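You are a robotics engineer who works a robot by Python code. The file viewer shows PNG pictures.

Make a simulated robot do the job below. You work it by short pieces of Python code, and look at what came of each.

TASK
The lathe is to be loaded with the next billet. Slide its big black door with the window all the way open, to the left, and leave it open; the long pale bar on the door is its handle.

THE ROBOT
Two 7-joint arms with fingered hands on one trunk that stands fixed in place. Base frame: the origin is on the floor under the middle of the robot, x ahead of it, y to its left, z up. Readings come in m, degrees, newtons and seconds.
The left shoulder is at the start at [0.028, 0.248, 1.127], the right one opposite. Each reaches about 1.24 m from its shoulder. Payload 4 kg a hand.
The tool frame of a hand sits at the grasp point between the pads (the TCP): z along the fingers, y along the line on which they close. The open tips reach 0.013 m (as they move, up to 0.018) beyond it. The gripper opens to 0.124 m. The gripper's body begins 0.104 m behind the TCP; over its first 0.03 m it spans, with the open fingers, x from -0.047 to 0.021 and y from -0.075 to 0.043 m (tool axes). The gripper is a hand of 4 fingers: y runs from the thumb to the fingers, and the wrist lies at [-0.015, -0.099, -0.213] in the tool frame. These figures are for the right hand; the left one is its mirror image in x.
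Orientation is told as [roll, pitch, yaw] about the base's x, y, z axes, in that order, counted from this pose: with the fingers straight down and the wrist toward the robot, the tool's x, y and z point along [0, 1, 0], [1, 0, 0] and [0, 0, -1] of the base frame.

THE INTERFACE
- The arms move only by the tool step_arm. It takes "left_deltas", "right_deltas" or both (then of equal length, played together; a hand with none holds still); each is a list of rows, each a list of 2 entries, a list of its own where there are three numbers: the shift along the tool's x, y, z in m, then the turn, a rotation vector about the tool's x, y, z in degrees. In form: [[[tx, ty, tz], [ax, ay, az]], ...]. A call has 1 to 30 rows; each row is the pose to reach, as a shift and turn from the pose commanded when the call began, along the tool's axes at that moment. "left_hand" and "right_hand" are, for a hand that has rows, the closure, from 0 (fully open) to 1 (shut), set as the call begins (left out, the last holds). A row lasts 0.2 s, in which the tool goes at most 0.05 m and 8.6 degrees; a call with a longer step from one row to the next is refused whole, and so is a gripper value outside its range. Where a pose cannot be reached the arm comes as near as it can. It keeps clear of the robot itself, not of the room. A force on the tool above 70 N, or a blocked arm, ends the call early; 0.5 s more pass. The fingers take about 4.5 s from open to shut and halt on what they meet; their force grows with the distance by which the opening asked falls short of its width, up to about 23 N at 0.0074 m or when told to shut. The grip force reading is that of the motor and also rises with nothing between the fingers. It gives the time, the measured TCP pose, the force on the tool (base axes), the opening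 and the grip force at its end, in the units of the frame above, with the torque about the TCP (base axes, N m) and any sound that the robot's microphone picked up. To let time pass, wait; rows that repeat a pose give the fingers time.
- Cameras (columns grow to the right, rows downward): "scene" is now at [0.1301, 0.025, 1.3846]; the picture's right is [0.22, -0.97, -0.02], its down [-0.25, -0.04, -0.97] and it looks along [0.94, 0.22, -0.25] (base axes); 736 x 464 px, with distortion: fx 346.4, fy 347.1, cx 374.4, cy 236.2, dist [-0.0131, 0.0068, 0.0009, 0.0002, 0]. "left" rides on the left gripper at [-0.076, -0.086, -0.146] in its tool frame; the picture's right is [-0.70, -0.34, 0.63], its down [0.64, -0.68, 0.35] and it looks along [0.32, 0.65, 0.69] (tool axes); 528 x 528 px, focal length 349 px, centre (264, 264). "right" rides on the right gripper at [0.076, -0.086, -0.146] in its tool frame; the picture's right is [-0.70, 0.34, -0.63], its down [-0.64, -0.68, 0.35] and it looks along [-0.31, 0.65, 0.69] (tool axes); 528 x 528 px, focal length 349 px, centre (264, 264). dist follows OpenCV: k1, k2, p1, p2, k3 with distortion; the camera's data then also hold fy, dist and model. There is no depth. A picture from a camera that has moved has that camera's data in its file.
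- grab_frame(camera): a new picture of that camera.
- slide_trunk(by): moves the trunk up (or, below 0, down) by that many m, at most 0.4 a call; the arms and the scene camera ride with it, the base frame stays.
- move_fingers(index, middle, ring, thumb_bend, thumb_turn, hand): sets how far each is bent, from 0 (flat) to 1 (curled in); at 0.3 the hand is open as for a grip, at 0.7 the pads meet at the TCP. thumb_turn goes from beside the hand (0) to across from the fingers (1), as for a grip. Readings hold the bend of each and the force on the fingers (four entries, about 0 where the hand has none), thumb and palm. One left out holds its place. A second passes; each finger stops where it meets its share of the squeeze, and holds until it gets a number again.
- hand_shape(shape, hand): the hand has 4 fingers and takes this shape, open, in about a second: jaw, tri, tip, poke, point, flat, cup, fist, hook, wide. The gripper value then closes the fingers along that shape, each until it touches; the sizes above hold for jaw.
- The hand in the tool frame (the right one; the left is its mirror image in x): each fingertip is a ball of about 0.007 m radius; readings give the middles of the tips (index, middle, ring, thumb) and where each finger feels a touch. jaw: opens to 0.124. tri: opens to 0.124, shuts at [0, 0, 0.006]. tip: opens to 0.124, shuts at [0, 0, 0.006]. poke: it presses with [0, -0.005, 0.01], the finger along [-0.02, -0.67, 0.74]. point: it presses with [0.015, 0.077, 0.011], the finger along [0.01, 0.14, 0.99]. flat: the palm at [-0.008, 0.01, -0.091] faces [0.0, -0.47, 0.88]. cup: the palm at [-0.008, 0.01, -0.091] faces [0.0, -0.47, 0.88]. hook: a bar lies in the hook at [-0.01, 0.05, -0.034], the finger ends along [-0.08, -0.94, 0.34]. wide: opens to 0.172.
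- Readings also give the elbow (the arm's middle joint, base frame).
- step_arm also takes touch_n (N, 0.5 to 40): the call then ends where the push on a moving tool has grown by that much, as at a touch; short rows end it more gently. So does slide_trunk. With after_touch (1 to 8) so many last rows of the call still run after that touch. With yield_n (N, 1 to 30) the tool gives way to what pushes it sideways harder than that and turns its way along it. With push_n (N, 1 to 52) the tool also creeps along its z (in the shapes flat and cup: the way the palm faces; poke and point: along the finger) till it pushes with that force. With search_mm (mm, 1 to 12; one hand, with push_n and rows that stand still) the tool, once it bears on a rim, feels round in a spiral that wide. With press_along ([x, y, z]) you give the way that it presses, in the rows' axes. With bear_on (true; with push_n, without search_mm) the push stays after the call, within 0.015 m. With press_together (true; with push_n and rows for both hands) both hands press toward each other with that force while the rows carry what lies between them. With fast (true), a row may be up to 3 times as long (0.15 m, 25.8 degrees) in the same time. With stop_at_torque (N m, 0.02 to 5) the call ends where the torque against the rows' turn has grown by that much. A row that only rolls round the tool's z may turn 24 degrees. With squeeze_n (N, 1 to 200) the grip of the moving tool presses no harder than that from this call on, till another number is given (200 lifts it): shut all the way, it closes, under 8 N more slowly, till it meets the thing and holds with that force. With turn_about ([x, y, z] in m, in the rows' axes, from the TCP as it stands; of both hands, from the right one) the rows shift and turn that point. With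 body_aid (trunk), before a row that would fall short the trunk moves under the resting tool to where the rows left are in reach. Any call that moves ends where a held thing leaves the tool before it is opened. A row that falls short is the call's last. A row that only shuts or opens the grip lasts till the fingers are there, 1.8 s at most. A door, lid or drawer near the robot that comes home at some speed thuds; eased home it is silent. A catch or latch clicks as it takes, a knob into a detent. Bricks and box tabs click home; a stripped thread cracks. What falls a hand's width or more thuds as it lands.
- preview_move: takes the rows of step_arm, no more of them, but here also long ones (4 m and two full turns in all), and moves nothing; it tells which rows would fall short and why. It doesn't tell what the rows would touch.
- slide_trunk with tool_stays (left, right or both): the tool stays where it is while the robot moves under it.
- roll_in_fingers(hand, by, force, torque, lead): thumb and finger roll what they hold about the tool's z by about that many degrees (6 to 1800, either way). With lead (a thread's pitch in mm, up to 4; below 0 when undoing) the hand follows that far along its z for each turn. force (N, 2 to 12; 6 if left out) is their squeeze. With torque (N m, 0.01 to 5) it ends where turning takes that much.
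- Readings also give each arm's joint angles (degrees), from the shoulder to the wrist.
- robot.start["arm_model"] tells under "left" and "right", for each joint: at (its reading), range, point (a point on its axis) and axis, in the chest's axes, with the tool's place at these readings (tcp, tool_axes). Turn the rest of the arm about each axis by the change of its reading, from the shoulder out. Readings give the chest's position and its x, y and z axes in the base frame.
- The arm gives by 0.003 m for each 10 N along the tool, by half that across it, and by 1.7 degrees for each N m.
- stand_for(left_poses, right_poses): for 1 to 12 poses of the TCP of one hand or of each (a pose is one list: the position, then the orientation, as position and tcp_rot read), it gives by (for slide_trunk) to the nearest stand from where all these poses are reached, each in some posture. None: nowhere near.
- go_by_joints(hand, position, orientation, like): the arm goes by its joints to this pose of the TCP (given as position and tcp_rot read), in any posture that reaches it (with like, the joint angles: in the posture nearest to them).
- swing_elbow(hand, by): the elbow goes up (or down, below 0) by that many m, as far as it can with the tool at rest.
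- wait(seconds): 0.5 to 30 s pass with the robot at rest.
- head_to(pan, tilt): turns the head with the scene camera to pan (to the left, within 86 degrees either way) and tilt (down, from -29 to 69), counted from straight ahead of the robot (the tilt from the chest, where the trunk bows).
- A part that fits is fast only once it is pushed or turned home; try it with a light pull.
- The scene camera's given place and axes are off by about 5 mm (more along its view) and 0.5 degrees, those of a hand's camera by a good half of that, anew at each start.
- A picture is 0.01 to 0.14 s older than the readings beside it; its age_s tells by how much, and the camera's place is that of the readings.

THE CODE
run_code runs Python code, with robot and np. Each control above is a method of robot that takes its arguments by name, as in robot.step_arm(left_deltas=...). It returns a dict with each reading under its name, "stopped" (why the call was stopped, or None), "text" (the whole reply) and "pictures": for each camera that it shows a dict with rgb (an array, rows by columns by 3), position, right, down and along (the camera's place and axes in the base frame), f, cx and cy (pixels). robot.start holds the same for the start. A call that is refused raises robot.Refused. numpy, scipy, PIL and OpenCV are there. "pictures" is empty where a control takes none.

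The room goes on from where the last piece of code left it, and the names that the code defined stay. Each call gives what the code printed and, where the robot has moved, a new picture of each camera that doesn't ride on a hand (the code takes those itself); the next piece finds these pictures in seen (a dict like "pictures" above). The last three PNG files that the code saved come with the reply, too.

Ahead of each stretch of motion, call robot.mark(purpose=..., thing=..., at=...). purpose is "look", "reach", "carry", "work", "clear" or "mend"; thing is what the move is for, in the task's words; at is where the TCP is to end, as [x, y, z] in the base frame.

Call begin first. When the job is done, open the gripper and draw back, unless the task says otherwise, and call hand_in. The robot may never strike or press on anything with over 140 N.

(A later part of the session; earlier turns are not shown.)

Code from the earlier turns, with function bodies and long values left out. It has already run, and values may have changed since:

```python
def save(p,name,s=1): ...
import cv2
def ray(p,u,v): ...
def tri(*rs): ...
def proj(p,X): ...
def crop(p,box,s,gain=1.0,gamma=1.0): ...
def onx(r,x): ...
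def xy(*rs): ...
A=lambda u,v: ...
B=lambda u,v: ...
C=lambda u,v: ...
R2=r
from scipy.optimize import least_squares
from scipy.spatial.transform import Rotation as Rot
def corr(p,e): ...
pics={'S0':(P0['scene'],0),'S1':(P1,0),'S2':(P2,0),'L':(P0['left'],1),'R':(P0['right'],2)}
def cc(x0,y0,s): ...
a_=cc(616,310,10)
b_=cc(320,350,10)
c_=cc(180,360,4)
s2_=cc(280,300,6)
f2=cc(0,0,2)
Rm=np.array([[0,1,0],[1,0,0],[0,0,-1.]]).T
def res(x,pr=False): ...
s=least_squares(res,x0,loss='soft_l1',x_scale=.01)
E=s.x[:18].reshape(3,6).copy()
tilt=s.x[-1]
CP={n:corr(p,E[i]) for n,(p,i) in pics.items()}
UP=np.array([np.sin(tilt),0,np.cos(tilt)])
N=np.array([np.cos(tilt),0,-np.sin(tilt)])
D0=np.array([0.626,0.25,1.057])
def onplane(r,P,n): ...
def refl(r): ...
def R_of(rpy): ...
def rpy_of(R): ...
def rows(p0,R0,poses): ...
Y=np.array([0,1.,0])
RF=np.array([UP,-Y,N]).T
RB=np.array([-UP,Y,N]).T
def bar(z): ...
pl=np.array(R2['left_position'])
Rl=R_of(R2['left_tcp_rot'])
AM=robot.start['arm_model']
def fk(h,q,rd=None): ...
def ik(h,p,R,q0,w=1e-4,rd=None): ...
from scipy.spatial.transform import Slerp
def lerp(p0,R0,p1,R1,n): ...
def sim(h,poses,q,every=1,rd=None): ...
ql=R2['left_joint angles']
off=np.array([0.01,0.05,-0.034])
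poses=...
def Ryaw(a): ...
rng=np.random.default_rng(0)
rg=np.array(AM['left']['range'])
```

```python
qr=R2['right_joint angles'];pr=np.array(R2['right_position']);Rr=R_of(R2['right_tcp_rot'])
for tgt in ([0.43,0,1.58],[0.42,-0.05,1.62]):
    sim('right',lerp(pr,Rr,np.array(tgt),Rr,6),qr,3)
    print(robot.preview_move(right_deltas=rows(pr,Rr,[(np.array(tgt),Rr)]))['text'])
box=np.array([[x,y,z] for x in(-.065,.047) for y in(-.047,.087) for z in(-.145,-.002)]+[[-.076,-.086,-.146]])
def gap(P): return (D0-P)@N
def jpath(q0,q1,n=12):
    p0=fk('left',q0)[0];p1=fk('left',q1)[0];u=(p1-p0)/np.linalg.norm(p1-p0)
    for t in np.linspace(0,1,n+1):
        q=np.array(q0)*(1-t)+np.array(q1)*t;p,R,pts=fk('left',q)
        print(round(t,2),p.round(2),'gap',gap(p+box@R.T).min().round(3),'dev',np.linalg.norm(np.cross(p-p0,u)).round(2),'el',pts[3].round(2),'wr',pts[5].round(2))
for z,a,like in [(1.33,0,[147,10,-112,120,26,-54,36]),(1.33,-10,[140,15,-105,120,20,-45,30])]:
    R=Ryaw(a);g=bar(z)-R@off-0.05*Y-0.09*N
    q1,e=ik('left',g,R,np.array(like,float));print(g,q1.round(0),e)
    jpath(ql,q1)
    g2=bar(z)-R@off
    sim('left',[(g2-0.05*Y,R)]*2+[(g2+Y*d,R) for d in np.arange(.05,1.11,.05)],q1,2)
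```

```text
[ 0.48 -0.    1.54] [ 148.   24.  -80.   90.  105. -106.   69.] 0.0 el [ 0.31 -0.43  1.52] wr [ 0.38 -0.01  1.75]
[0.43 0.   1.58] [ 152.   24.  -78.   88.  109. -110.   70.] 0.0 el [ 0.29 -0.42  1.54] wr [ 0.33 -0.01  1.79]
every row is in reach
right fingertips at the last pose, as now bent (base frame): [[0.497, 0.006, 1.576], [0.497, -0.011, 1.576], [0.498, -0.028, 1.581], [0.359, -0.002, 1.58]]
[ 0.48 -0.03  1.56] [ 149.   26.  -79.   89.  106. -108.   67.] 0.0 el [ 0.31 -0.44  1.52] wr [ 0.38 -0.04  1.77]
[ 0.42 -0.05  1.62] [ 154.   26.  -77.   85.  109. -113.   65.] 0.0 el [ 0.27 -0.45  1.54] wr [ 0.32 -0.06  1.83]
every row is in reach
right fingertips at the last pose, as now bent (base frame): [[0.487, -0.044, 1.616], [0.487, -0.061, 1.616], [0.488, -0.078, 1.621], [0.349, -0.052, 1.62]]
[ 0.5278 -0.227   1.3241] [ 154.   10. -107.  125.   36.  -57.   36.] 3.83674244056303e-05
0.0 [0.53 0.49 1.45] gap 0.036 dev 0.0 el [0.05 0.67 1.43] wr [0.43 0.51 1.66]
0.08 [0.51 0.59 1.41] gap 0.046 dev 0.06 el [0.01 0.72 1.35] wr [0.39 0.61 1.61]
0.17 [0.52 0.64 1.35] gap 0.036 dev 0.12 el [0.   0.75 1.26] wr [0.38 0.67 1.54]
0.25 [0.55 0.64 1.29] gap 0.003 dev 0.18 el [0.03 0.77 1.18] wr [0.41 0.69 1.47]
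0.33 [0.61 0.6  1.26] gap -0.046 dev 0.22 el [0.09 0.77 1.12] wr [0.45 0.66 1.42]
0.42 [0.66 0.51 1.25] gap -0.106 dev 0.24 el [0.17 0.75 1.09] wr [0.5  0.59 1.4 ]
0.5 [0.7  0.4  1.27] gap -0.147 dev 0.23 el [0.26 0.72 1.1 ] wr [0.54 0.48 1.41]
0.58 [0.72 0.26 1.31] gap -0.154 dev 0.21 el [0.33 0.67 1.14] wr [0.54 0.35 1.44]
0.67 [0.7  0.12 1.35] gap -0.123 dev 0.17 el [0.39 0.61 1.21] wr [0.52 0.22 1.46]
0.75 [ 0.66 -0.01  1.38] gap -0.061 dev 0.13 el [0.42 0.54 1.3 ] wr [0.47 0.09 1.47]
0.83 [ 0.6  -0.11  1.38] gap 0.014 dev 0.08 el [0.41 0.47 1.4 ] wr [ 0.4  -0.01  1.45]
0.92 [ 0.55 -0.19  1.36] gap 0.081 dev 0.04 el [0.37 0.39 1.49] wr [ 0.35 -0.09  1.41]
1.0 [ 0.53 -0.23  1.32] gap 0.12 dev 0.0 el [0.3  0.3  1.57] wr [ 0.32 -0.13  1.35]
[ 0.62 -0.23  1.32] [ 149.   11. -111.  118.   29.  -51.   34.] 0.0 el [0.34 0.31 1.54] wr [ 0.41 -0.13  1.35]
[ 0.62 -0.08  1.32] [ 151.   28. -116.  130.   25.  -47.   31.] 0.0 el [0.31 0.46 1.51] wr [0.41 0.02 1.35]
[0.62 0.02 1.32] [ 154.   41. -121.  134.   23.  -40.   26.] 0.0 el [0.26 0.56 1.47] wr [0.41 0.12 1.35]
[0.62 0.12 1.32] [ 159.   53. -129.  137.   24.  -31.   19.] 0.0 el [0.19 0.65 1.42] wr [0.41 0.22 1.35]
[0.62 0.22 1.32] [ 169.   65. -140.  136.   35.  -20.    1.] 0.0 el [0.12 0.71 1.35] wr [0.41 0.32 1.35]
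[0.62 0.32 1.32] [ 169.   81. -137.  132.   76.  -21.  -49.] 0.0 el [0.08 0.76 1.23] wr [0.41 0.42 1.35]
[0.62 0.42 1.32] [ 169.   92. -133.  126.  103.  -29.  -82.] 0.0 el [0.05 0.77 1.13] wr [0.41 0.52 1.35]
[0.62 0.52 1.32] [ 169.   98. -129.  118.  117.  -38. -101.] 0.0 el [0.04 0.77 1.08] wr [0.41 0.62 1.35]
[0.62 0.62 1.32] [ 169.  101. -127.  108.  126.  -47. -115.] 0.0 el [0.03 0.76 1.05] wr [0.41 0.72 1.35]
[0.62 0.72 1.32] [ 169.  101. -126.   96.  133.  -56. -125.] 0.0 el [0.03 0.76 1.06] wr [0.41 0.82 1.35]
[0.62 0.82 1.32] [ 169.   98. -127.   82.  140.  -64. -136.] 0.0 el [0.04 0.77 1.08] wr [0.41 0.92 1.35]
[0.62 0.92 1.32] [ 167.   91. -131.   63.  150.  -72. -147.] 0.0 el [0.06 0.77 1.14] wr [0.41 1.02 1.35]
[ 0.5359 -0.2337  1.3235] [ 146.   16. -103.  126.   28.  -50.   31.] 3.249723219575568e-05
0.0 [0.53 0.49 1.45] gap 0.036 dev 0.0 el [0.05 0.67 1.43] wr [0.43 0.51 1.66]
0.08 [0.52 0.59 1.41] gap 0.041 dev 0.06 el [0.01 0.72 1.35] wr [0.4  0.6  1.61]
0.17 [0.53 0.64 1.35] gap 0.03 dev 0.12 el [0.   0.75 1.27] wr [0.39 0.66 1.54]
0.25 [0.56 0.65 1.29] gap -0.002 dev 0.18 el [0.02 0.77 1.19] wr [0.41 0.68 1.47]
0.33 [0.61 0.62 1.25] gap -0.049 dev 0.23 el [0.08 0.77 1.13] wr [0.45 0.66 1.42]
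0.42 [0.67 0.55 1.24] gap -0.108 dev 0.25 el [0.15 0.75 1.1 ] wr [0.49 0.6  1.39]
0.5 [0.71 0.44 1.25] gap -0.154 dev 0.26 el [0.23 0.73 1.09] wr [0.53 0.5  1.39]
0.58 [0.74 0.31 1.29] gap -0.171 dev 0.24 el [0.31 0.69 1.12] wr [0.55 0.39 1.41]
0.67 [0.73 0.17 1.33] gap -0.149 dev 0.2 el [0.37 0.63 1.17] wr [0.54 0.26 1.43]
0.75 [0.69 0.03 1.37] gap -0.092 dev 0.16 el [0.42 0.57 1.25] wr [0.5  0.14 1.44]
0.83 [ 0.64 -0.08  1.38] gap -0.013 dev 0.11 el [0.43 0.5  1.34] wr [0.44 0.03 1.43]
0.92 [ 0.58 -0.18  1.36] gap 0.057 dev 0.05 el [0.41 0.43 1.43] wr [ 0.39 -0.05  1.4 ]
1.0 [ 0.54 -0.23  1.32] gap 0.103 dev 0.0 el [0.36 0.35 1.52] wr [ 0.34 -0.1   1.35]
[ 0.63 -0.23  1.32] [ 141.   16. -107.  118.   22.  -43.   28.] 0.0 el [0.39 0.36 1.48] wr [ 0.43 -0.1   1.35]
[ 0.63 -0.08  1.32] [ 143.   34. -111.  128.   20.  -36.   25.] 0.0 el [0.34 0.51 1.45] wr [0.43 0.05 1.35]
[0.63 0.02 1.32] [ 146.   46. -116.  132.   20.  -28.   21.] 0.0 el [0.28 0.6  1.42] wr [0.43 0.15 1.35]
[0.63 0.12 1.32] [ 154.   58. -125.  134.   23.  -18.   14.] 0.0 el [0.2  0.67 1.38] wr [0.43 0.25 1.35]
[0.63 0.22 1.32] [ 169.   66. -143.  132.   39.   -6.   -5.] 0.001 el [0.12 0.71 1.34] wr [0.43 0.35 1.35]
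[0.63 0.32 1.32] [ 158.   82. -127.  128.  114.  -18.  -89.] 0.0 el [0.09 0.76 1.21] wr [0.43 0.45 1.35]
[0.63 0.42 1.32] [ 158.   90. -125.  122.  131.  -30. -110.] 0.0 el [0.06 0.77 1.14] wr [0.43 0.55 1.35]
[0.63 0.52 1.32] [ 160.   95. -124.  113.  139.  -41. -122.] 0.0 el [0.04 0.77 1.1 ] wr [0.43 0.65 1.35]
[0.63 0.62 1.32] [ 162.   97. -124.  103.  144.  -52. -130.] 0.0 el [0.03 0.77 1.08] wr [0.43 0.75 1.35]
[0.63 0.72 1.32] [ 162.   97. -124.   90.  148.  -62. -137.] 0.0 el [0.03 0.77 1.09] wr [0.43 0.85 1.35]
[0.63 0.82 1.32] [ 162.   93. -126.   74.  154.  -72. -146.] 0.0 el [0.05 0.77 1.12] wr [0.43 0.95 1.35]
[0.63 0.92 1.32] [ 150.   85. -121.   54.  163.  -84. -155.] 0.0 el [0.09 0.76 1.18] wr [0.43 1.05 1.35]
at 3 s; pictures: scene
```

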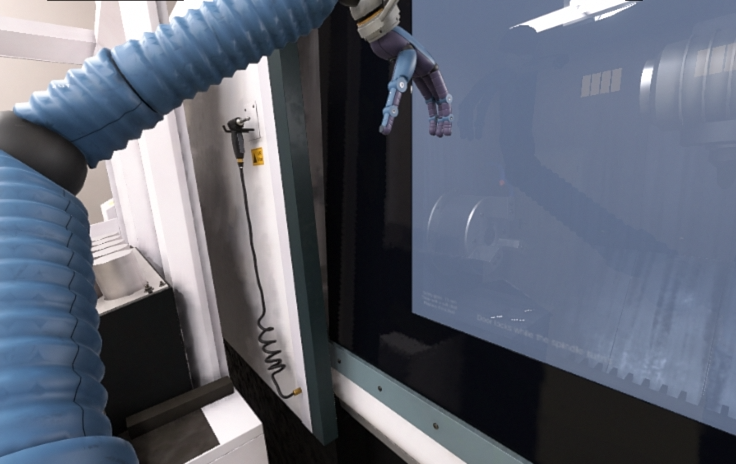

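```python
from scipy.optimize import minimize
ZG=1.36
gpre=bar(ZG)-RF@off-0.05*Y-0.09*N
def evalp(q0,q1,n=8):
    P=[];G=[];Rs=[];W=[]
    for t in np.linspace(0,1,n+1):
        p,R,pts=fk('left',q0*(1-t)+q1*t);P.append(p);G.append(gap(p+box@R.T).min());Rs.append(R);W.append(pts[5])
    P=np.array(P);u=P[-1]-P[0];tt=np.clip((P-P[0])@u/(u@u),0,1)
    dev=np.linalg.norm(P-P[0]-tt[:,None]*u,axis=1).max();sink=min(P[0,2],P[-1,2])-P[:,2].min()
    L=np.linalg.norm(np.diff(P,axis=0),axis=1).sum()
    return P,np.array(G),dev,sink,L,Rs[-1],np.array(W)
cands=[]
for pa in ([0.44,0.42,1.47],[0.40,0.35,1.47]):
    qa=sim('left',lerp(pl,Rl,np.array(pa),Rl,4),ql,4)
    def cost(q):
        P,G,dev,sink,L,R,W=evalp(qa,q);pen=lambda v:np.sum(np.maximum(v,0)**2)
        return L+np.linalg.norm(P[-1]-gpre)+.15*Rot.from_matrix(R.T@RF).magnitude()+500*(pen(.11-G)+pen(dev-.15)+pen(sink-.02)+pen(.27-W[-1,0])+pen(.05-W[-1,1])+pen(1.28-P[-1,2]))
    o=minimize(cost,np.array([160,45,-120,130,50,-50,20.]),bounds=[(145,162),(20,60),(-138,138),(10,138),(-150,150),(-105,-25),(-160,160)],method='L-BFGS-B',options=dict(maxiter=60,eps=1e-3))
    print(o.x.round(0),o.fun,evalp(qa,o.x)[2:5],rpy_of(fk('left',o.x)[1]));jpath(qa,o.x,8);cands.append((pa,qa,o.x))
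```

```text
[0.44 0.42 1.47] [ 15. 123.  38. 105. 120. -88.  33.] 0.0 el [0.   0.67 1.43] wr [0.34 0.44 1.68]
[145.  60. -82. 136. 110. -44. -38.] 1.017414075611797 (np.float64(0.12632660243086943), np.float64(0.020192861701211706), np.float64(0.6159293030493942)) [  63.798     2.4689 -110.1884]
0.0 [0.44 0.42 1.47] gap 0.129 dev 0.0 el [0.   0.67 1.43] wr [0.34 0.44 1.68]
0.12 [0.42 0.49 1.44] gap 0.149 dev 0.05 el [-0.05  0.71  1.35] wr [0.29 0.52 1.64]
0.25 [0.41 0.52 1.4 ] gap 0.146 dev 0.09 el [-0.05  0.74  1.27] wr [0.27 0.58 1.58]
0.38 [0.43 0.5  1.37] gap 0.127 dev 0.11 el [-0.02  0.76  1.2 ] wr [0.28 0.59 1.53]
0.5 [0.46 0.45 1.36] gap 0.11 dev 0.11 el [0.03 0.77 1.16] wr [0.3  0.56 1.5 ]
0.62 [0.48 0.36 1.37] gap 0.112 dev 0.09 el [0.11 0.76 1.16] wr [0.32 0.49 1.49]
0.75 [0.47 0.26 1.39] gap 0.144 dev 0.06 el [0.17 0.75 1.19] wr [0.33 0.41 1.5 ]
0.88 [0.44 0.16 1.4 ] gap 0.173 dev 0.03 el [0.21 0.72 1.26] wr [0.3  0.31 1.5 ]
1.0 [0.41 0.07 1.38] gap 0.209 dev 0.0 el [0.21 0.68 1.35] wr [0.27 0.22 1.5 ]
[0.4  0.35 1.47] [ 17. 127.  40. 110. 124. -87.  40.] 0.0 el [-0.01  0.65  1.46] wr [0.3  0.37 1.68]
[145.  60. -83. 137. 103. -40. -33.] 0.9953946417829189 (np.float64(0.15011880023953594), np.float64(0.018237548206353704), np.float64(0.6127466692630603)) [  68.2083    0.099  -109.6548]
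0.0 [0.4  0.35 1.47] gap 0.169 dev 0.0 el [-0.01  0.65  1.46] wr [0.3  0.37 1.68]
0.12 [0.38 0.43 1.45] gap 0.182 dev 0.04 el [-0.06  0.7   1.37] wr [0.26 0.47 1.65]
0.25 [0.39 0.48 1.42] gap 0.175 dev 0.09 el [-0.07  0.73  1.28] wr [0.24 0.53 1.59]
0.38 [0.41 0.47 1.39] gap 0.152 dev 0.11 el [-0.04  0.76  1.21] wr [0.25 0.56 1.54]
0.5 [0.44 0.43 1.37] gap 0.129 dev 0.12 el [0.02 0.77 1.16] wr [0.28 0.54 1.5 ]
0.62 [0.46 0.35 1.38] gap 0.125 dev 0.11 el [0.09 0.76 1.16] wr [0.3  0.48 1.49]
0.75 [0.47 0.25 1.4 ] gap 0.149 dev 0.08 el [0.16 0.75 1.19] wr [0.31 0.4  1.49]
0.88 [0.45 0.15 1.4 ] gap 0.173 dev 0.04 el [0.2  0.72 1.26] wr [0.3  0.31 1.49]
1.0 [0.42 0.06 1.39] gap 0.205 dev 0.0 el [0.21 0.68 1.35] wr [0.27 0.22 1.49]
at 3 s; pictures: none, as the robot has not moved
```

```python
def brief(r,hs=('left',)):
    print('t',r['time_s'],'stopped',r['stopped'])
    for h in hs:
        print(h,[ (k,r.get(h+'_'+k)) for k in('position','tcp_rot','contact_force','moment','joint angles','elbow','bend','finger forces')])
    for k in r:
        if not k.startswith(('left_','right_','chest','trunk','head')) and k not in('text','pictures','stopped','time_s'): print(k,r[k])
def ease(p0,R0,p1,R1,n):
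    S=Slerp([0,1],Rot.from_matrix([R0,R1]));ts=(1-np.cos(np.linspace(0,np.pi,n+1)[1:]))/2
    return [(p0+(np.array(p1)-p0)*t,S(t).as_matrix()) for t in ts]
robot.mark(purpose="look",thing="door handle",at=pl.tolist())
robot.head_to(pan=0,tilt=0)
pa=np.array([0.42,0.42,1.47]);prt=np.array([0.43,-0.04,1.60])
robot.mark(purpose="reach",thing="door handle (left hand; the right hand leaves the door's way)",at=pa.tolist())
r=robot.step_arm(left_deltas=rows(pl,Rl,ease(pl,Rl,pa,Rl,6)),right_deltas=rows(pr,Rr,ease(pr,Rr,prt,Rr,6)))
brief(r,('left','right'));print(r['chest position'],r['chest axes']);R3=r;R2=r
qa=np.array(r['left_joint angles'])
o=minimize(cost,cands[0][2],bounds=[(145,162),(20,60),(-138,138),(10,136),(-150,150),(-105,-25),(-160,160)],method='L-BFGS-B',options=dict(maxiter=60,eps=1e-3))
qb=o.x;print(qb.round(0),evalp(qa,qb)[2:5]);jpath(qa,qb,8)
pb,Rb,_=fk('left',qb);Rb=Rot.from_matrix(Rb).as_matrix()
g2=bar(ZG)-RF@off
sim('left',lerp(pb,Rb,gpre,RF,8)+[(g2-0.05*Y,RF)]*2+[(g2+Y*d,RF) for d in np.arange(.05,1.11,.05)],qb,2)
```

```text
t 7.3 stopped None
left [('position', [0.4176, 0.4184, 1.4741]), ('tcp_rot', [-0.1, 0.1, 0.0]), ('contact_force', [0.3, 0.4, 0.3]), ('moment', [-0.01, -0.01, -0.02]), ('joint angles', [17.5, 123.1, 37.8, 106.4, 121.0, -89.5, 33.9]), ('elbow', [-0.0083, 0.6717, 1.4256]), ('bend', [0.3, 0.3, 0.3, 0.3, 0.98]), ('finger forces', [0.0, 0.0, 0.0, 0.0, 0.1, 0.1])]
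right [('position', [0.4262, -0.0425, 1.6022]), ('tcp_rot', [-0.1, 0.0, -0.1]), ('contact_force', [0.3, -0.4, 0.0]), ('moment', [0.01, -0.04, 0.0]), ('joint angles', [153.1, 26.6, -77.1, 87.2, 109.1, -112.4, 66.5]), ('elbow', [0.276, -0.4497, 1.5379]), ('bend', [0.3, 0.3, 0.3, 0.3, 0.98]), ('finger forces', [0.0, 0.0, 0.0, 0.0, 0.0, 0.1])]
left joints allow a turn about the tool's z of [110.0, -90.0]
right joints allow a turn about the tool's z of [30.0, -140.0]
[-0.0092, 0.0021, 1.1265] [[0.9958, -0.0002, -0.0912], [0.0, 1.0, -0.0021], [0.0912, 0.0021, 0.9958]]
[145.  60. -82. 136. 106. -45. -34.] (np.float64(0.1304419736741006), np.float64(0.020330172668578728), np.float64(0.6102293692422014))
0.0 [0.41 0.41 1.48] gap 0.157 dev 0.0 el [-0.01  0.67  1.43] wr [0.31 0.43 1.69]
0.12 [0.39 0.48 1.45] gap 0.171 dev 0.05 el [-0.05  0.71  1.35] wr [0.27 0.52 1.64]
0.25 [0.4  0.51 1.41] gap 0.162 dev 0.09 el [-0.06  0.74  1.26] wr [0.26 0.57 1.59]
0.38 [0.42 0.5  1.38] gap 0.139 dev 0.12 el [-0.02  0.76  1.2 ] wr [0.27 0.58 1.54]
0.5 [0.45 0.45 1.37] gap 0.117 dev 0.12 el [0.04 0.77 1.16] wr [0.29 0.55 1.5 ]
0.62 [0.47 0.36 1.38] gap 0.114 dev 0.1 el [0.11 0.76 1.16] wr [0.32 0.49 1.5 ]
0.75 [0.47 0.26 1.39] gap 0.141 dev 0.07 el [0.17 0.74 1.19] wr [0.32 0.4  1.5 ]
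0.88 [0.45 0.16 1.4 ] gap 0.17 dev 0.03 el [0.21 0.72 1.26] wr [0.3  0.31 1.5 ]
1.0 [0.42 0.08 1.39] gap 0.203 dev 0.0 el [0.21 0.68 1.35] wr [0.27 0.22 1.5 ]
[0.45 0.   1.38] [145.  49. -86. 136.  82. -44. -13.] 0.0 el [0.26 0.62 1.41] wr [0.28 0.14 1.47]
[ 0.47 -0.08  1.37] [143.  37. -87. 134.  62. -51.   3.] 0.0 el [0.32 0.53 1.45] wr [0.29 0.05 1.44]
[ 0.5  -0.15  1.36] [140.  25. -89. 130.  48. -59.  12.] 0.0 el [0.37 0.44 1.47] wr [ 0.3  -0.04  1.41]
[ 0.53 -0.23  1.35] [139.  14. -92. 123.  39. -66.  17.] 0.0 el [0.4  0.34 1.48] wr [ 0.32 -0.13  1.38]
[ 0.62 -0.23  1.35] [134.  15. -96. 116.  34. -58.  13.] 0.0 el [0.42 0.35 1.45] wr [ 0.41 -0.13  1.38]
[ 0.62 -0.08  1.35] [136.  33. -97. 127.  35. -53.   9.] 0.0 el [0.38 0.5  1.42] wr [0.41 0.02 1.38]
[0.62 0.02 1.35] [137.  46. -99. 132.  38. -46.   3.] 0.0 el [0.32 0.6  1.38] wr [0.41 0.12 1.38]
[0.62 0.12 1.35] [ 140.   59. -103.  134.   44.  -37.   -7.] 0.0 el [0.24 0.67 1.33] wr [0.41 0.22 1.38]
[0.62 0.22 1.35] [ 145.   71. -109.  133.   58.  -29.  -25.] 0.0 el [0.17 0.73 1.28] wr [0.41 0.32 1.38]
[0.62 0.32 1.35] [ 148.   81. -111.  130.   82.  -27.  -54.] 0.0 el [0.11 0.76 1.21] wr [0.41 0.42 1.38]
[0.62 0.42 1.35] [ 148.   89. -110.  124.  105.  -30.  -82.] 0.0 el [0.06 0.77 1.15] wr [0.41 0.52 1.38]
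[0.62 0.52 1.35] [ 150.   94. -110.  116.  121.  -37. -102.] 0.0 el [0.03 0.77 1.11] wr [0.41 0.62 1.38]
[0.62 0.62 1.35] [ 151.   97. -110.  106.  131.  -46. -116.] 0.0 el [0.02 0.77 1.09] wr [0.41 0.72 1.38]
[0.62 0.72 1.35] [ 153.   97. -111.   94.  138.  -54. -127.] 0.0 el [0.02 0.77 1.09] wr [0.41 0.82 1.38]
[0.62 0.82 1.35] [ 153.   94. -112.   80.  144.  -63. -136.] 0.0 el [0.04 0.77 1.11] wr [0.41 0.92 1.38]
[0.62 0.92 1.35] [ 151.   88. -114.   61.  151.  -73. -146.] 0.0 el [0.07 0.77 1.16] wr [0.41 1.02 1.38]
at 7 s; pictures: scene
```

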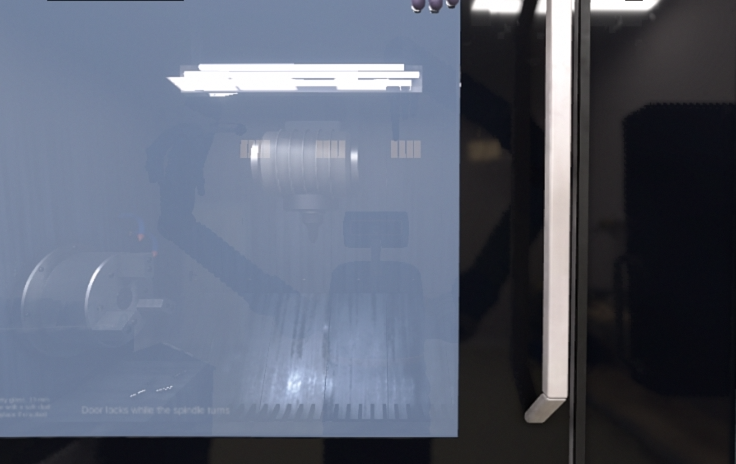

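```python
P3=seen['scene'];c3=corr(P3,E[0])
print(proj(c3,[0.5616,-0.2388,1.1559]),proj(c3,[0.5634,-0.2147,1.1548]),proj(c3,[0.6231,-0.1156,1.06]))
pbb=pb+Rb@np.array([.0035,.006,.006])
robot.mark(purpose="reach",thing="door handle",at=gpre.tolist())
r=robot.hand_shape(shape='hook',hand='left');print(r['left_fingertips'],r['left_bend'])
r=robot.go_by_joints(hand='left',position=pbb.tolist(),orientation=rpy_of(Rb).tolist(),like=qb.tolist())
brief(r);R4=r
p4=np.array(r['left_position']);Rr4=R_of(r['left_tcp_rot'])
poses=lerp(p4,Rr4,gpre,RF,4)+[(g2-0.05*Y,RF)]+[(g2+Y*d,RF) for d in np.arange(0,1.06,.05)]
print(robot.preview_move(left_deltas=rows(p4,Rr4,poses))['text'])
for c in('left','right'): save(robot.grab_frame(camera=c)['pictures'][c],c+'.png',1.5)
```

```text
[567.1547 397.3252] [547.6414 397.3799] [457.6783 436.2656]
[[-0.0067, 0.0396, -0.015], [0.0099, 0.046, -0.0056], [0.0279, 0.0384, -0.0148], [-0.0574, 0.0686, -0.0468]] [0.55, 0.47, 0.55, 1.0, 0.14]
Traceback (most recent call last):
  File "code16", line 7, in <module>
    r=robot.go_by_joints(hand='left',position=pbb.tolist(),orientation=rpy_of(Rb).tolist(),like=qb.tolist())
Refused: it found no way there; nothing moved
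at 9 s; pictures: scene
```

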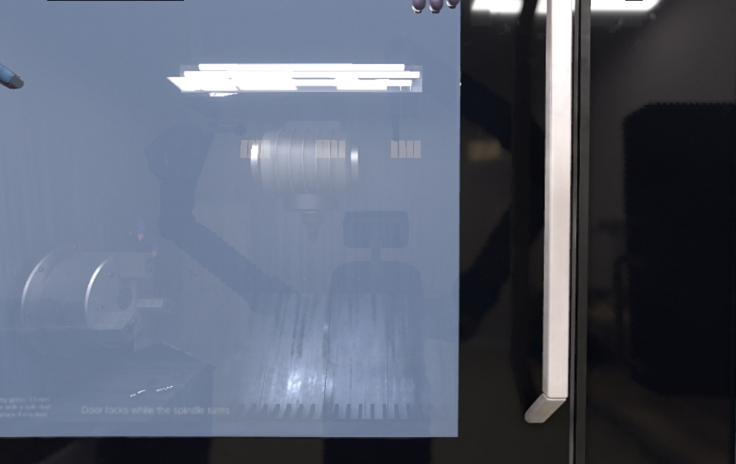

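```python
def mk(ymin,j4max,zmin,j1lo=140,gmin=.10):
    def cost(q):
        P,G,dev,sink,L,R,W=evalp(qa,q);pen=lambda v:np.sum(np.maximum(v,0)**2)
        return L+np.linalg.norm(P[-1]-gpre)+.15*Rot.from_matrix(R.T@RF).magnitude()+500*(pen(gmin-G)+pen(dev-.14)+pen(sink-.005)+pen(.28-W[-1,0])+pen(ymin-P[-1,1])+pen(zmin-P[-1,2]))
    o=minimize(cost,np.minimum(qb,[999,999,999,j4max,999,999,999]),bounds=[(j1lo,162),(20,72),(-138,138),(10,j4max),(-150,150),(-105,-25),(-160,160)],method='L-BFGS-B',options=dict(maxiter=60,eps=1e-3))
    q=o.x;p,R,_=fk('left',q);R=Rot.from_matrix(R).as_matrix()
    print(q.round(0),evalp(qa,q)[2:5],rpy_of(R));jpath(qa,q,8)
    sim('left',lerp(p,R,gpre,RF,8)+[(g2-0.05*Y,RF)]*2,q,5)
    return q,p+R@np.array([.0035,.006,.006]),R
c1=mk(.18,130,1.3);c2=mk(.26,126,1.28)
print(robot.stand_for(left_poses=[list(pbb)+list(rpy_of(Rb))])['text'])
print(robot.stand_for(left_poses=[list(p)+list(rpy_of(RF)) for p in [gpre,g2-.05*Y]+[g2+Y*d for d in np.arange(0,1.1,.15)]])['text'])
print(robot.preview_move(left_deltas=rows(pa,Rl,lerp(pa,Rl,pbb,Rb,5)))['text'])
```

```text
[140.  72. -84. 130. 136. -53. -52.] (np.float64(0.14002508376325506), np.float64(0.00691116023412941), np.float64(0.5035695476270379)) [  44.3954   -9.4221 -109.5129]
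0.0 [0.41 0.41 1.48] gap 0.157 dev 0.0 el [-0.01  0.67  1.43] wr [0.31 0.43 1.69]
0.12 [0.39 0.48 1.45] gap 0.176 dev 0.06 el [-0.06  0.71  1.36] wr [0.27 0.51 1.65]
0.25 [0.38 0.51 1.41] gap 0.178 dev 0.11 el [-0.07  0.73  1.29] wr [0.26 0.57 1.6 ]
0.38 [0.39 0.5  1.37] gap 0.165 dev 0.14 el [-0.06  0.75  1.22] wr [0.26 0.6  1.54]
0.5 [0.41 0.47 1.35] gap 0.15 dev 0.14 el [-0.02  0.76  1.17] wr [0.29 0.59 1.51]
0.62 [0.43 0.41 1.34] gap 0.144 dev 0.12 el [0.04 0.77 1.15] wr [0.32 0.56 1.48]
0.75 [0.44 0.33 1.35] gap 0.156 dev 0.08 el [0.1  0.76 1.17] wr [0.34 0.49 1.48]
0.88 [0.44 0.25 1.35] gap 0.165 dev 0.04 el [0.14 0.75 1.21] wr [0.35 0.42 1.49]
1.0 [0.43 0.18 1.35] gap 0.176 dev 0.0 el [0.16 0.73 1.27] wr [0.34 0.34 1.49]
[ 0.49 -0.07  1.35] [144.  38. -91. 133.  63. -46.   7.] 0.0 el [0.31 0.53 1.45] wr [0.31 0.05 1.44]
[ 0.62 -0.23  1.35] [137.  15. -98. 116.  34. -57.  16.] 0.0 el [0.41 0.35 1.47] wr [ 0.41 -0.13  1.38]
[140.  72. -73. 126. 137. -79. -12.] (np.float64(0.14637084506515044), np.float64(0.009162423215113957), np.float64(0.42715453873760145)) [ 15.2389  -6.2777 -80.2692]
0.0 [0.41 0.41 1.48] gap 0.157 dev 0.0 el [-0.01  0.67  1.43] wr [0.31 0.43 1.69]
0.12 [0.37 0.47 1.45] gap 0.193 dev 0.07 el [-0.06  0.7   1.36] wr [0.26 0.51 1.66]
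0.25 [0.35 0.51 1.42] gap 0.209 dev 0.12 el [-0.07  0.73  1.29] wr [0.24 0.57 1.62]
0.38 [0.35 0.51 1.39] gap 0.207 dev 0.15 el [-0.06  0.75  1.22] wr [0.24 0.6  1.57]
0.5 [0.35 0.48 1.37] gap 0.197 dev 0.14 el [-0.02  0.76  1.17] wr [0.25 0.6  1.54]
0.62 [0.36 0.44 1.36] gap 0.191 dev 0.12 el [0.04 0.77 1.16] wr [0.27 0.57 1.53]
0.75 [0.37 0.38 1.36] gap 0.198 dev 0.08 el [0.09 0.76 1.17] wr [0.29 0.52 1.53]
0.88 [0.36 0.31 1.36] gap 0.22 dev 0.03 el [0.14 0.75 1.21] wr [0.29 0.45 1.55]
1.0 [0.34 0.26 1.37] gap 0.25 dev 0.0 el [0.16 0.73 1.27] wr [0.28 0.37 1.56]
[ 0.46 -0.05  1.36] [142.  37. -82. 133.  76. -61.  10.] 0.0 el [0.32 0.53 1.45] wr [0.28 0.05 1.47]
[ 0.62 -0.23  1.35] [134.  15. -95. 116.  34. -58.  13.] 0.0 el [0.43 0.35 1.45] wr [ 0.41 -0.13  1.38]
by: 0.0
by: 0.0
every row is in reach
left fingertips at the last pose, as now bent (base frame): [[0.395, 0.035, 1.391], [0.408, 0.024, 1.402], [0.411, 0.032, 1.422], [0.339, 0.022, 1.359]]
at 9 s; pictures: scene
```

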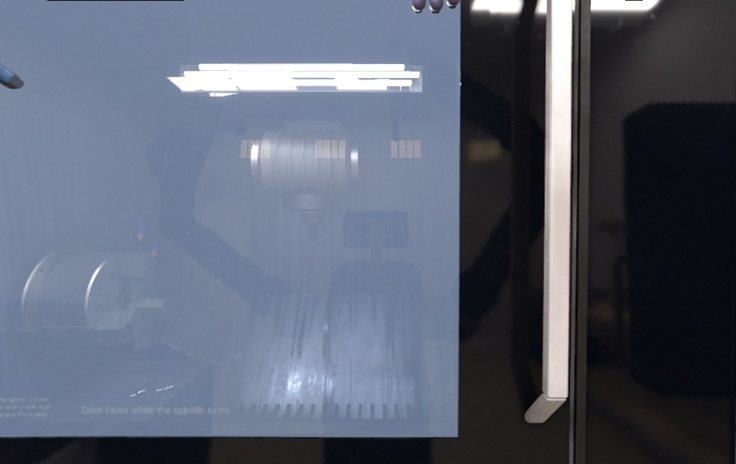

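```python
def family(c,n=50):
    p,R,_=fk('left',c[0]);R=Rot.from_matrix(R).as_matrix();S=[]
    for k in range(n):
        q0=c[0]+rng.normal(0,1,7)*[50,20,50,5,50,20,50]
        q,e=ik('left',p,R,q0,w=1e-6)
        if e<1e-3:S.append(q)
    last=None
    for q in sorted(S,key=lambda v:np.linalg.norm(v-c[0])):
        P,G,dev,sink,L,_,W=evalp(qa,q,12)
        print(q.round(0),'gap %.3f dev %.2f sink %.3f'%(G.min(),dev,sink),fk('left',q)[2][3].round(2))
family(c1,30)
```

```text
[140.  72. -84. 130. 136. -53. -52.] gap 0.144 dev 0.14 sink 0.007 [0.16 0.73 1.27]
[138.  72. -83. 130. 136. -53. -52.] gap 0.144 dev 0.14 sink 0.007 [0.17 0.73 1.26]
[142.  72. -87. 130. 137. -52. -53.] gap 0.144 dev 0.14 sink 0.006 [0.16 0.73 1.27]
[135.  72. -79. 130. 135. -54. -51.] gap 0.144 dev 0.14 sink 0.007 [0.17 0.73 1.26]
[148.  72. -93. 130. 139. -51. -55.] gap 0.145 dev 0.14 sink 0.007 [0.15 0.73 1.28]
[149.  72. -94. 130. 139. -51. -55.] gap 0.145 dev 0.14 sink 0.007 [0.14 0.73 1.28]
[131.  71. -74. 130. 133. -55. -50.] gap 0.143 dev 0.14 sink 0.007 [0.18 0.73 1.25]
[150.  72. -96. 130. 140. -51. -56.] gap 0.145 dev 0.15 sink 0.007 [0.14 0.73 1.28]
[153.  72. -99. 130. 140. -50. -56.] gap 0.145 dev 0.15 sink 0.008 [0.14 0.73 1.29]
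[125.  71. -68. 130. 132. -56. -48.] gap 0.143 dev 0.14 sink 0.007 [0.19 0.73 1.24]
[125.  71. -68. 130. 132. -56. -48.] gap 0.143 dev 0.14 sink 0.007 [0.2  0.73 1.24]
[ 155.   72. -102.  130.  141.  -49.  -57.] gap 0.145 dev 0.15 sink 0.008 [0.13 0.73 1.29]
[122.  70. -64. 130. 131. -57. -47.] gap 0.142 dev 0.13 sink 0.007 [0.2  0.73 1.23]
[121.  70. -63. 130. 130. -58. -47.] gap 0.142 dev 0.13 sink 0.007 [0.21 0.73 1.23]
[120.  70. -62. 130. 130. -58. -46.] gap 0.142 dev 0.13 sink 0.007 [0.21 0.72 1.23]
[ 160.   71. -107.  130.  143.  -48.  -59.] gap 0.145 dev 0.15 sink 0.009 [0.12 0.73 1.3 ]
[118.  70. -59. 130. 129. -59. -46.] gap 0.141 dev 0.13 sink 0.007 [0.21 0.72 1.22]
[ 165.   71. -112.  130.  145.  -47.  -61.] gap 0.145 dev 0.15 sink 0.009 [0.11 0.73 1.31]
[ 166.   71. -114.  130.  146.  -47.  -62.] gap 0.145 dev 0.15 sink 0.009 [0.11 0.73 1.31]
[114.  69. -54. 130. 128. -60. -44.] gap 0.140 dev 0.13 sink 0.008 [0.23 0.72 1.22]
[ 168.   70. -116.  130.  146.  -47.  -62.] gap 0.145 dev 0.15 sink 0.009 [0.1  0.73 1.32]
[ 169.   70. -117.  130.  147.  -46.  -63.] gap 0.145 dev 0.15 sink 0.009 [0.1  0.73 1.32]
[ 169.   70. -117.  130.  147.  -46.  -63.] gap 0.145 dev 0.15 sink 0.009 [0.1  0.73 1.32]
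[111.  68. -51. 130. 127. -61. -43.] gap 0.140 dev 0.13 sink 0.008 [0.23 0.72 1.21]
[111.  68. -51. 130. 127. -61. -43.] gap 0.140 dev 0.13 sink 0.008 [0.24 0.72 1.21]
[110.  67. -49. 130. 126. -62. -43.] gap 0.139 dev 0.13 sink 0.009 [0.24 0.72 1.2 ]
[109.  67. -49. 130. 126. -62. -43.] gap 0.139 dev 0.13 sink 0.009 [0.24 0.72 1.2 ]
[108.  67. -48. 130. 126. -63. -42.] gap 0.139 dev 0.13 sink 0.009 [0.24 0.71 1.2 ]
[  9. 116.  39. 130. 161. -42. -77.] gap 0.135 dev 0.02 sink 0.000 [0.04 0.7  1.38]
[  6. 115.  42. 130. 158. -42. -74.] gap 0.133 dev 0.02 sink 0.000 [0.05 0.71 1.37]
at 9 s; pictures: none, as the robot has not moved
```

```python
robot.mark(purpose="reach",thing="door handle",at=gpre.tolist())
r=robot.go_by_joints(hand='left',position=c1[1].tolist(),orientation=rpy_of(c1[2]).tolist(),like=c1[0].tolist())
brief(r);R4=r
p4=np.array(r['left_position']);Rr4=R_of(r['left_tcp_rot'])
poses=lerp(p4,Rr4,gpre,RF,4)+[(g2-0.05*Y,RF)]+[(g2+Y*d,RF) for d in np.arange(0,1.06,.05)]
print(robot.preview_move(left_deltas=rows(p4,Rr4,poses))['text'])
for c in('left','right'): save(robot.grab_frame(camera=c)['pictures'][c],c+'.png',1.5)
```

```text
t 13.6 stopped None
left [('position', [0.4305, 0.1717, 1.3479]), ('tcp_rot', [44.4, -9.3, -109.6]), ('contact_force', [0.8, 0.3, 0.0]), ('moment', [0.0, -0.01, -0.02]), ('joint angles', [24.5, 137.7, 13.8, 130.2, 19.5, 40.7, 65.9]), ('elbow', [-0.0669, 0.5928, 1.5087]), ('bend', [0.57, 0.51, 0.56, 1.0, 0.14]), ('finger forces', [0.0, 0.1, 0.1, 0.0, 0.0, 0.0])]
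left hand would fall short: row 3, 4, 5, 6, 7, 8 (row 3: joint 2, 7 at its end (1 is at the shoulder); short by 0.065 m and 7.0 degrees; another posture of the arm reaches the last pose; with body_aid the robot looks for a place from which the rows are in reach)
left fingertips at the last pose, as now bent (base frame): [[0.6, 0.835, 1.34], [0.61, 0.831, 1.357], [0.604, 0.837, 1.375], [0.567, 0.804, 1.293]]
at 14 s; pictures: scene, left.png, right.png
```

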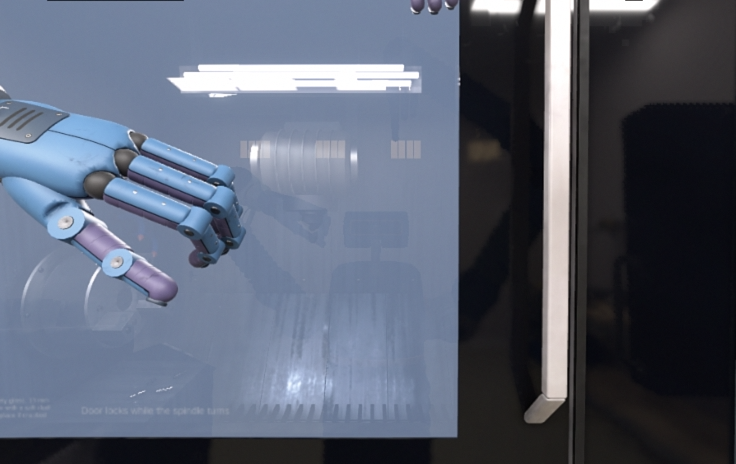

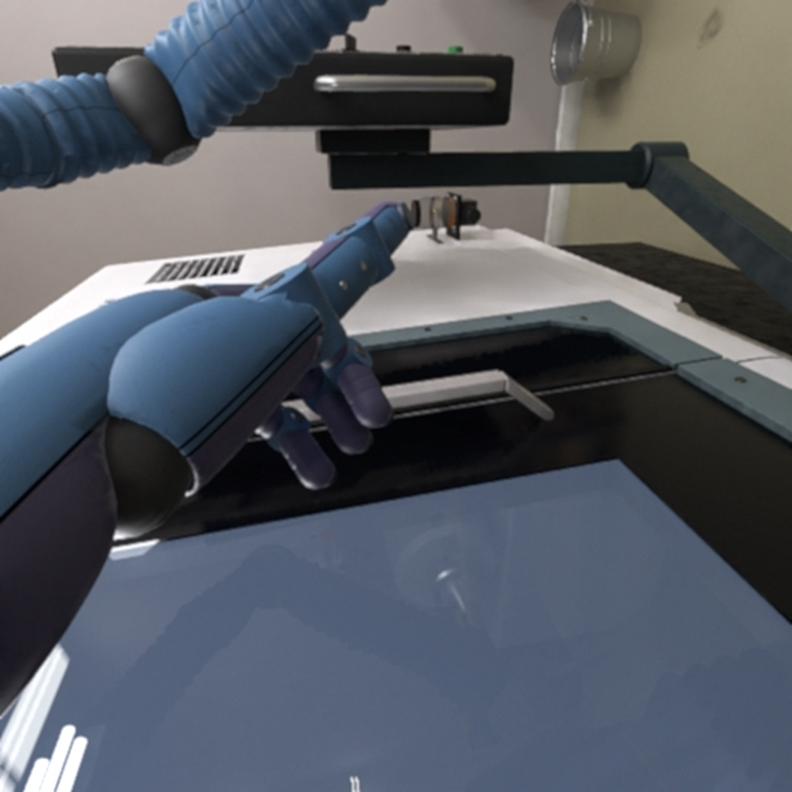

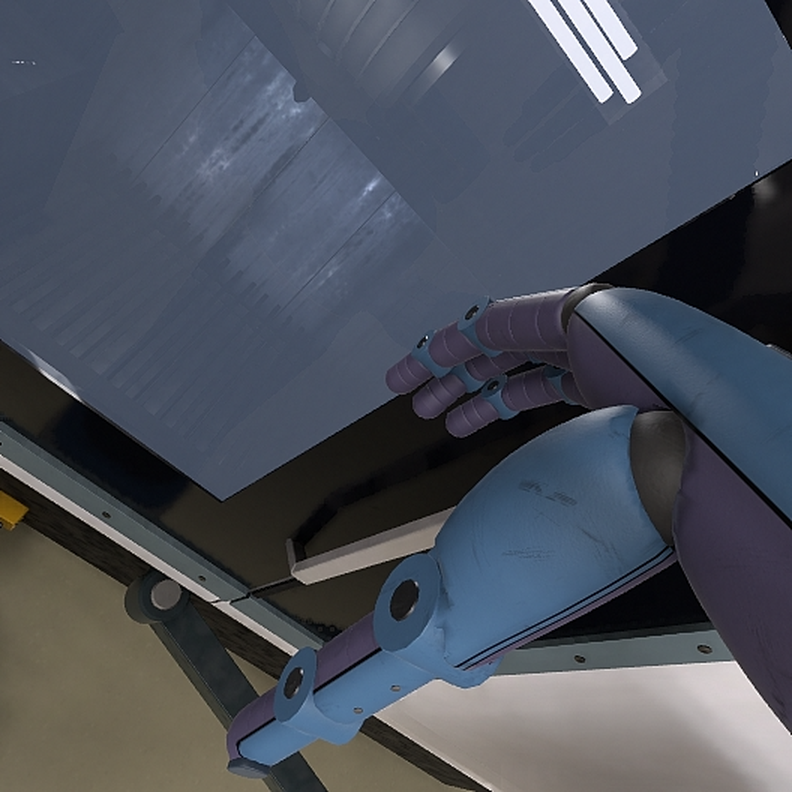

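```python
q4=np.array(R4['left_joint angles']);R2=R4
print('last move if linear',evalp(qa,q4,12)[1:5])
# fast FK / IK
mL=AM['left'];PT=np.array(mL['point']);AX=np.array(mL['axis']);AX/=np.linalg.norm(AX,axis=1)[:,None];AT=np.array(mL['at'])
KX=[np.array([[0,-a[2],a[1]],[a[2],0,-a[0]],[-a[1],a[0],0]]) for a in AX];K2=[k@k for k in KX]
TA=Rot.from_matrix(np.array(mL['tool_axes']).T).as_matrix();TC=np.array(mL['tcp'])+TA@np.array([.0035,.006,.006])
Cc=Rot.from_matrix(np.array(R4['chest axes']).T).as_matrix();cp_=np.array(R4['chest position']);I3=np.eye(3)
def ffk(q):
    R=Cc;t=cp_;pts=np.zeros((7,3));ax=np.zeros((7,3));d=np.radians(q-AT)
    for i in range(7):
        pts[i]=R@PT[i]+t;ax[i]=R@AX[i]
        R=R@(I3+np.sin(d[i])*KX[i]+(1-np.cos(d[i]))*K2[i]);t=pts[i]-R@PT[i]
    return R@TC+t,R@TA,pts,ax
def fik(p,R,q,it=60):
    q=np.array(q,float)
    for k in range(it):
        P,Q,pts,ax=ffk(q);e=np.r_[p-P,.3*cv2.Rodrigues(R@Q.T)[0].ravel()]
        if np.linalg.norm(e)<2e-4:break
        J=np.vstack([np.cross(ax,P-pts).T,.3*ax.T]);dq=np.degrees(J.T@np.linalg.solve(J@J.T+1e-4*np.eye(6),e))
        q=np.clip(q+dq*min(1,25/np.abs(dq).max()),rg[:,0],rg[:,1])
    return q,np.linalg.norm(e)
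hookpts=np.array([[x,y,z] for x in(-.02,.04) for y,z in[(.03,-.002),(.06,-.002),(.087,-.03),(.087,-.06),(.047,-.145),(-.047,-.145)]]+[[-.065,.075,-.04],[-.076,-.086,-.146]])
def ev(q0,q1,n=14):
    P=[];G=[];El=[]
    for t in np.linspace(0,1,n+1):
        p,R,pts,_=ffk(q0*(1-t)+q1*t);P.append(p);G.append(min(gap(p+hookpts@R.T).min(),gap(pts[5])-.06));El.append(gap(pts[3]))
    P=np.array(P);u=P[-1]-P[0];tt=np.clip((P-P[0])@u/(u@u),0,1)
    return min(G),min(El),np.linalg.norm(P-P[0]-tt[:,None]*u,axis=1).max(),min(P[0,2],P[-1,2])-P[:,2].min(),P
print(ffk(q4)[0],p4)
def fam(p,R,n=150,q0=None):
    S=[]
    for k in range(n):
        q,e=fik(p,R,rng.uniform(rg[:,0],rg[:,1]))
        if e<1e-3:S.append(q)
    print('target',p,len(S));last=None
    for q in sorted(S,key=lambda v:(v[1]>90,v[5]>0,v[0])):
        if last is None or np.abs(q-last).max()>12:
            last=q;print('  ',q.round(0),'gap %.3f elgap %.2f dev %.2f sink %.3f'%ev(q4 if q0 is None else q0,q)[:4],ffk(q)[2][3].round(2))
for p,R in [((0.48,-0.15,1.33),Ryaw(-15)),(gpre,RF)]: fam(np.array(p),R)
```

```text
last move if linear (array([0.1568, 0.1113, 0.0791, 0.0606, 0.0521, 0.0509, 0.0582, 0.0729,
       0.0938, 0.1168, 0.1315, 0.1512, 0.1753]), np.float64(0.20055564709914353), np.float64(0.0), np.float64(0.5661919402131474))
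[0.4303 0.1602 1.3504] [0.4305 0.1717 1.3479]
target [ 0.48 -0.15  1.33] 57
   [  62.  -23.  -28.  138.   19. -105.  -70.] gap -0.057 elgap 0.15 dev 0.29 sink 0.057 [0.44 0.03 0.9 ]
   [ 80.   3. -41. 138.  33. -90. -39.] gap -0.006 elgap 0.09 dev 0.25 sink 0.000 [0.54 0.25 1.02]
   [ 98.  19. -56. 138.  38. -75. -18.] gap 0.030 elgap 0.11 dev 0.23 sink 0.000 [0.53 0.39 1.17]
   [111.  26. -68. 138.  38. -66.  -6.] gap 0.054 elgap 0.15 dev 0.21 sink 0.000 [0.49 0.44 1.28]
   [125.  29. -80. 138.  36. -58.   6.] gap 0.076 elgap 0.21 dev 0.20 sink 0.000 [0.43 0.47 1.37]
   [141.  30. -96. 138.  31. -49.  22.] gap 0.103 elgap 0.28 dev 0.20 sink 0.000 [0.35 0.47 1.46]
   [ 153.   28. -106.  138.   25.  -44.   36.] gap 0.120 elgap 0.31 dev 0.19 sink 0.000 [0.29 0.46 1.52]
   [ 165.   24. -117.  138.   15.  -40.   53.] gap 0.137 elgap 0.33 dev 0.18 sink 0.000 [0.21 0.42 1.58]
   [  62.  -23.  -28.  138. -161.  105.  110.] gap 0.051 elgap 0.15 dev 0.27 sink 0.217 [0.44 0.03 0.9 ]
   [  71.   -9.  -34.  138. -152.   98.  127.] gap 0.056 elgap 0.11 dev 0.25 sink 0.196 [0.51 0.15 0.95]
   [  80.    4.  -41.  138. -147.   90.  141.] gap 0.058 elgap 0.08 dev 0.23 sink 0.174 [0.54 0.26 1.02]
   [  98.   19.  -56.  138. -142.   75.  162.] gap 0.062 elgap 0.11 dev 0.20 sink 0.139 [0.53 0.39 1.17]
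   [ 127.   30.  -82.  138. -145.   57. -172.] gap 0.051 elgap 0.22 dev 0.14 sink 0.063 [0.43 0.47 1.38]
   [ 151.   28. -105.  138. -154.   45. -147.] gap 0.061 elgap 0.31 dev 0.17 sink 0.021 [0.3  0.46 1.52]
target [ 0.53   -0.227   1.3541] 59
   [  69.  -23.  -39.  125.    1. -101.  -62.] gap -0.139 elgap 0.13 dev 0.36 sink 0.070 [0.46 0.02 0.95]
   [  78.  -14.  -43.  125.   10. -100.  -48.] gap -0.122 elgap 0.10 dev 0.35 sink 0.038 [0.51 0.1  1.  ]
   [ 89.  -4. -51. 125.  19. -96. -33.] gap -0.097 elgap 0.08 dev 0.33 sink 0.003 [0.54 0.19 1.09]
   [100.   4. -60. 125.  26. -90. -19.] gap -0.073 elgap 0.09 dev 0.31 sink 0.000 [0.54 0.25 1.19]
   [120.  12. -76. 125.  35. -79.   1.] gap -0.032 elgap 0.15 dev 0.29 sink 0.000 [0.49 0.32 1.35]
   [ 152.   13. -103.  125.   39.  -58.   30.] gap 0.045 elgap 0.25 dev 0.25 sink 0.000 [0.31 0.33 1.55]
   [ 169.    7. -116.  125.   36.  -47.   48.] gap 0.090 elgap 0.29 dev 0.22 sink 0.000 [0.19 0.28 1.62]
   [  85.   -7.  -48.  125. -164.   98.  142.] gap -0.045 elgap 0.08 dev 0.30 sink 0.206 [0.54 0.16 1.06]
   [  96.    2.  -57.  125. -156.   92.  157.] gap -0.031 elgap 0.09 dev 0.27 sink 0.179 [0.55 0.23 1.16]
   [ 111.   10.  -68.  125. -149.   84.  172.] gap -0.013 elgap 0.12 dev 0.23 sink 0.149 [0.52 0.3  1.28]
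   [ 128.   14.  -83.  125. -143.   73. -172.] gap -0.008 elgap 0.18 dev 0.16 sink 0.075 [0.45 0.34 1.41]
   [ 155.   12. -105.  125. -141.   56. -147.] gap 0.027 elgap 0.26 dev 0.18 sink 0.027 [0.29 0.32 1.57]
   [ 170.    6. -117.  125. -145.   46. -130.] gap 0.036 elgap 0.29 dev 0.19 sink 0.022 [0.18 0.27 1.63]
at 14 s; pictures: none, as the robot has not moved
```

```python
out=[]
for x in (.42,.45,.48):
 for y in (-.17,-.21,-.25):
  for z in (1.30,1.36):
   for a in (-15,-30,-45):
    for pit in (0,20):
      R=Ryaw(a)@Rot.from_euler('y',-pit,degrees=True).as_matrix()
      if R[2,2]>0.01:R=Ryaw(a)@Rot.from_euler('y',pit,degrees=True).as_matrix()
      rs=[]
      for like in ([115,25,-70,130,35,-60,0],[140,25,-95,130,30,-45,22],[162,20,-115,130,20,-40,50]):
        q,e=fik(np.array([x,y,z]),R,like)
        if e<1e-3: rs.append((q,)+ev(q4,q)[:4])
      if len(rs)==3:
        W=ffk(rs[1][0])[2][5]
        if W[1]<0.0 and W[0]>.29: out.append((max(r[3] for r in rs),min(r[1] for r in rs),max(r[4] for r in rs),(x,y,z,a,pit),rs[1][0].round(0),W.round(2),R))
out.sort(key=lambda o:o[0])
for o in out[:25]:print('dev %.3f gap %.3f sink %.3f'%o[:3],*o[3:6])
```

```text
dev 0.179 gap 0.078 sink 0.000 (0.42, -0.25, 1.3, -45, 0) [126.  27. -89. 135.  12. -25.  24.] [ 0.34 -0.02  1.32]
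dev 0.189 gap 0.064 sink 0.000 (0.45, -0.25, 1.3, -45, 0) [124.  27. -90. 132.  11. -22.  23.] [ 0.37 -0.02  1.32]
dev 0.190 gap 0.064 sink 0.000 (0.45, -0.21, 1.3, -30, 0) [132.  27. -93. 138.  19. -40.  24.] [ 0.31 -0.01  1.32]
dev 0.197 gap 0.091 sink 0.000 (0.42, -0.25, 1.36, -45, 0) [131.  27. -88. 131.  21. -21.  21.] [ 0.34 -0.02  1.38]
dev 0.200 gap 0.050 sink 0.000 (0.48, -0.25, 1.3, -45, 0) [123.  28. -91. 129.  11. -18.  22.] [ 0.4  -0.02  1.32]
dev 0.201 gap 0.049 sink 0.000 (0.48, -0.21, 1.3, -30, 0) [131.  28. -94. 135.  18. -36.  22.] [ 0.34 -0.01  1.32]
dev 0.203 gap 0.044 sink 0.000 (0.45, -0.25, 1.3, -30, 0) [132.  22. -93. 135.  19. -42.  25.] [ 0.31 -0.05  1.32]
dev 0.206 gap 0.077 sink 0.000 (0.45, -0.25, 1.36, -45, 0) [130.  28. -89. 128.  20. -18.  20.] [ 0.37 -0.02  1.38]
dev 0.208 gap 0.076 sink 0.000 (0.45, -0.21, 1.36, -30, 0) [138.  29. -91. 134.  28. -35.  21.] [ 0.31 -0.01  1.38]
dev 0.209 gap 0.045 sink 0.000 (0.48, -0.17, 1.3, -15, 0) [138.  26. -96. 139.  26. -53.  24.] [ 0.3  -0.01  1.33]
dev 0.209 gap 0.074 sink 0.000 (0.42, -0.21, 1.3, -30, 20) [147.  27. -97. 133.  54. -25.  17.] [ 0.3  -0.02  1.39]
dev 0.213 gap 0.029 sink 0.000 (0.48, -0.25, 1.3, -30, 0) [131.  23. -94. 132.  18. -39.  23.] [ 0.34 -0.05  1.32]
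dev 0.215 gap 0.073 sink 0.000 (0.42, -0.25, 1.3, -45, 20) [ 146.   25. -101.  128.   49.   -6.   14.] [ 0.36 -0.03  1.39]
dev 0.217 gap 0.063 sink 0.000 (0.48, -0.25, 1.36, -45, 0) [129.  28. -90. 126.  19. -15.  19.] [ 0.4  -0.02  1.38]
dev 0.218 gap 0.060 sink 0.000 (0.48, -0.21, 1.36, -30, 0) [137.  29. -93. 131.  26. -32.  20.] [ 0.34 -0.01  1.38]
dev 0.219 gap 0.057 sink 0.000 (0.45, -0.21, 1.3, -30, 20) [ 146.   27. -100.  131.   54.  -22.   15.] [ 0.33 -0.02  1.39]
dev 0.220 gap 0.055 sink 0.000 (0.42, -0.25, 1.3, -30, 20) [145.  22. -95. 130.  52. -27.  19.] [ 0.3  -0.06  1.39]
dev 0.220 gap 0.056 sink 0.000 (0.45, -0.25, 1.36, -30, 0) [138.  23. -91. 131.  27. -37.  22.] [ 0.31 -0.05  1.38]
dev 0.222 gap 0.025 sink 0.000 (0.48, -0.21, 1.3, -15, 0) [138.  21. -96. 135.  26. -55.  25.] [ 0.3  -0.05  1.33]
dev 0.226 gap 0.057 sink 0.000 (0.48, -0.17, 1.36, -15, 0) [144.  28. -95. 135.  34. -48.  22.] [ 0.3  -0.01  1.39]
dev 0.227 gap 0.058 sink 0.000 (0.45, -0.25, 1.3, -45, 20) [ 146.   25. -105.  125.   48.   -2.   13.] [ 0.39 -0.03  1.39]
dev 0.229 gap 0.040 sink 0.000 (0.48, -0.25, 1.36, -30, 0) [136.  24. -92. 128.  26. -34.  21.] [ 0.34 -0.05  1.38]
dev 0.230 gap 0.038 sink 0.000 (0.45, -0.25, 1.3, -30, 20) [145.  22. -98. 128.  52. -24.  17.] [ 0.33 -0.06  1.39]
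dev 0.230 gap 0.040 sink 0.000 (0.48, -0.21, 1.3, -30, 20) [ 146.   27. -103.  128.   54.  -19.   13.] [ 0.36 -0.02  1.39]
dev 0.232 gap 0.038 sink 0.000 (0.48, -0.17, 1.3, -15, 20) [148.  27. -99. 132.  56. -37.  18.] [ 0.32 -0.02  1.4 ]
at 14 s; pictures: none, as the robot has not moved
```

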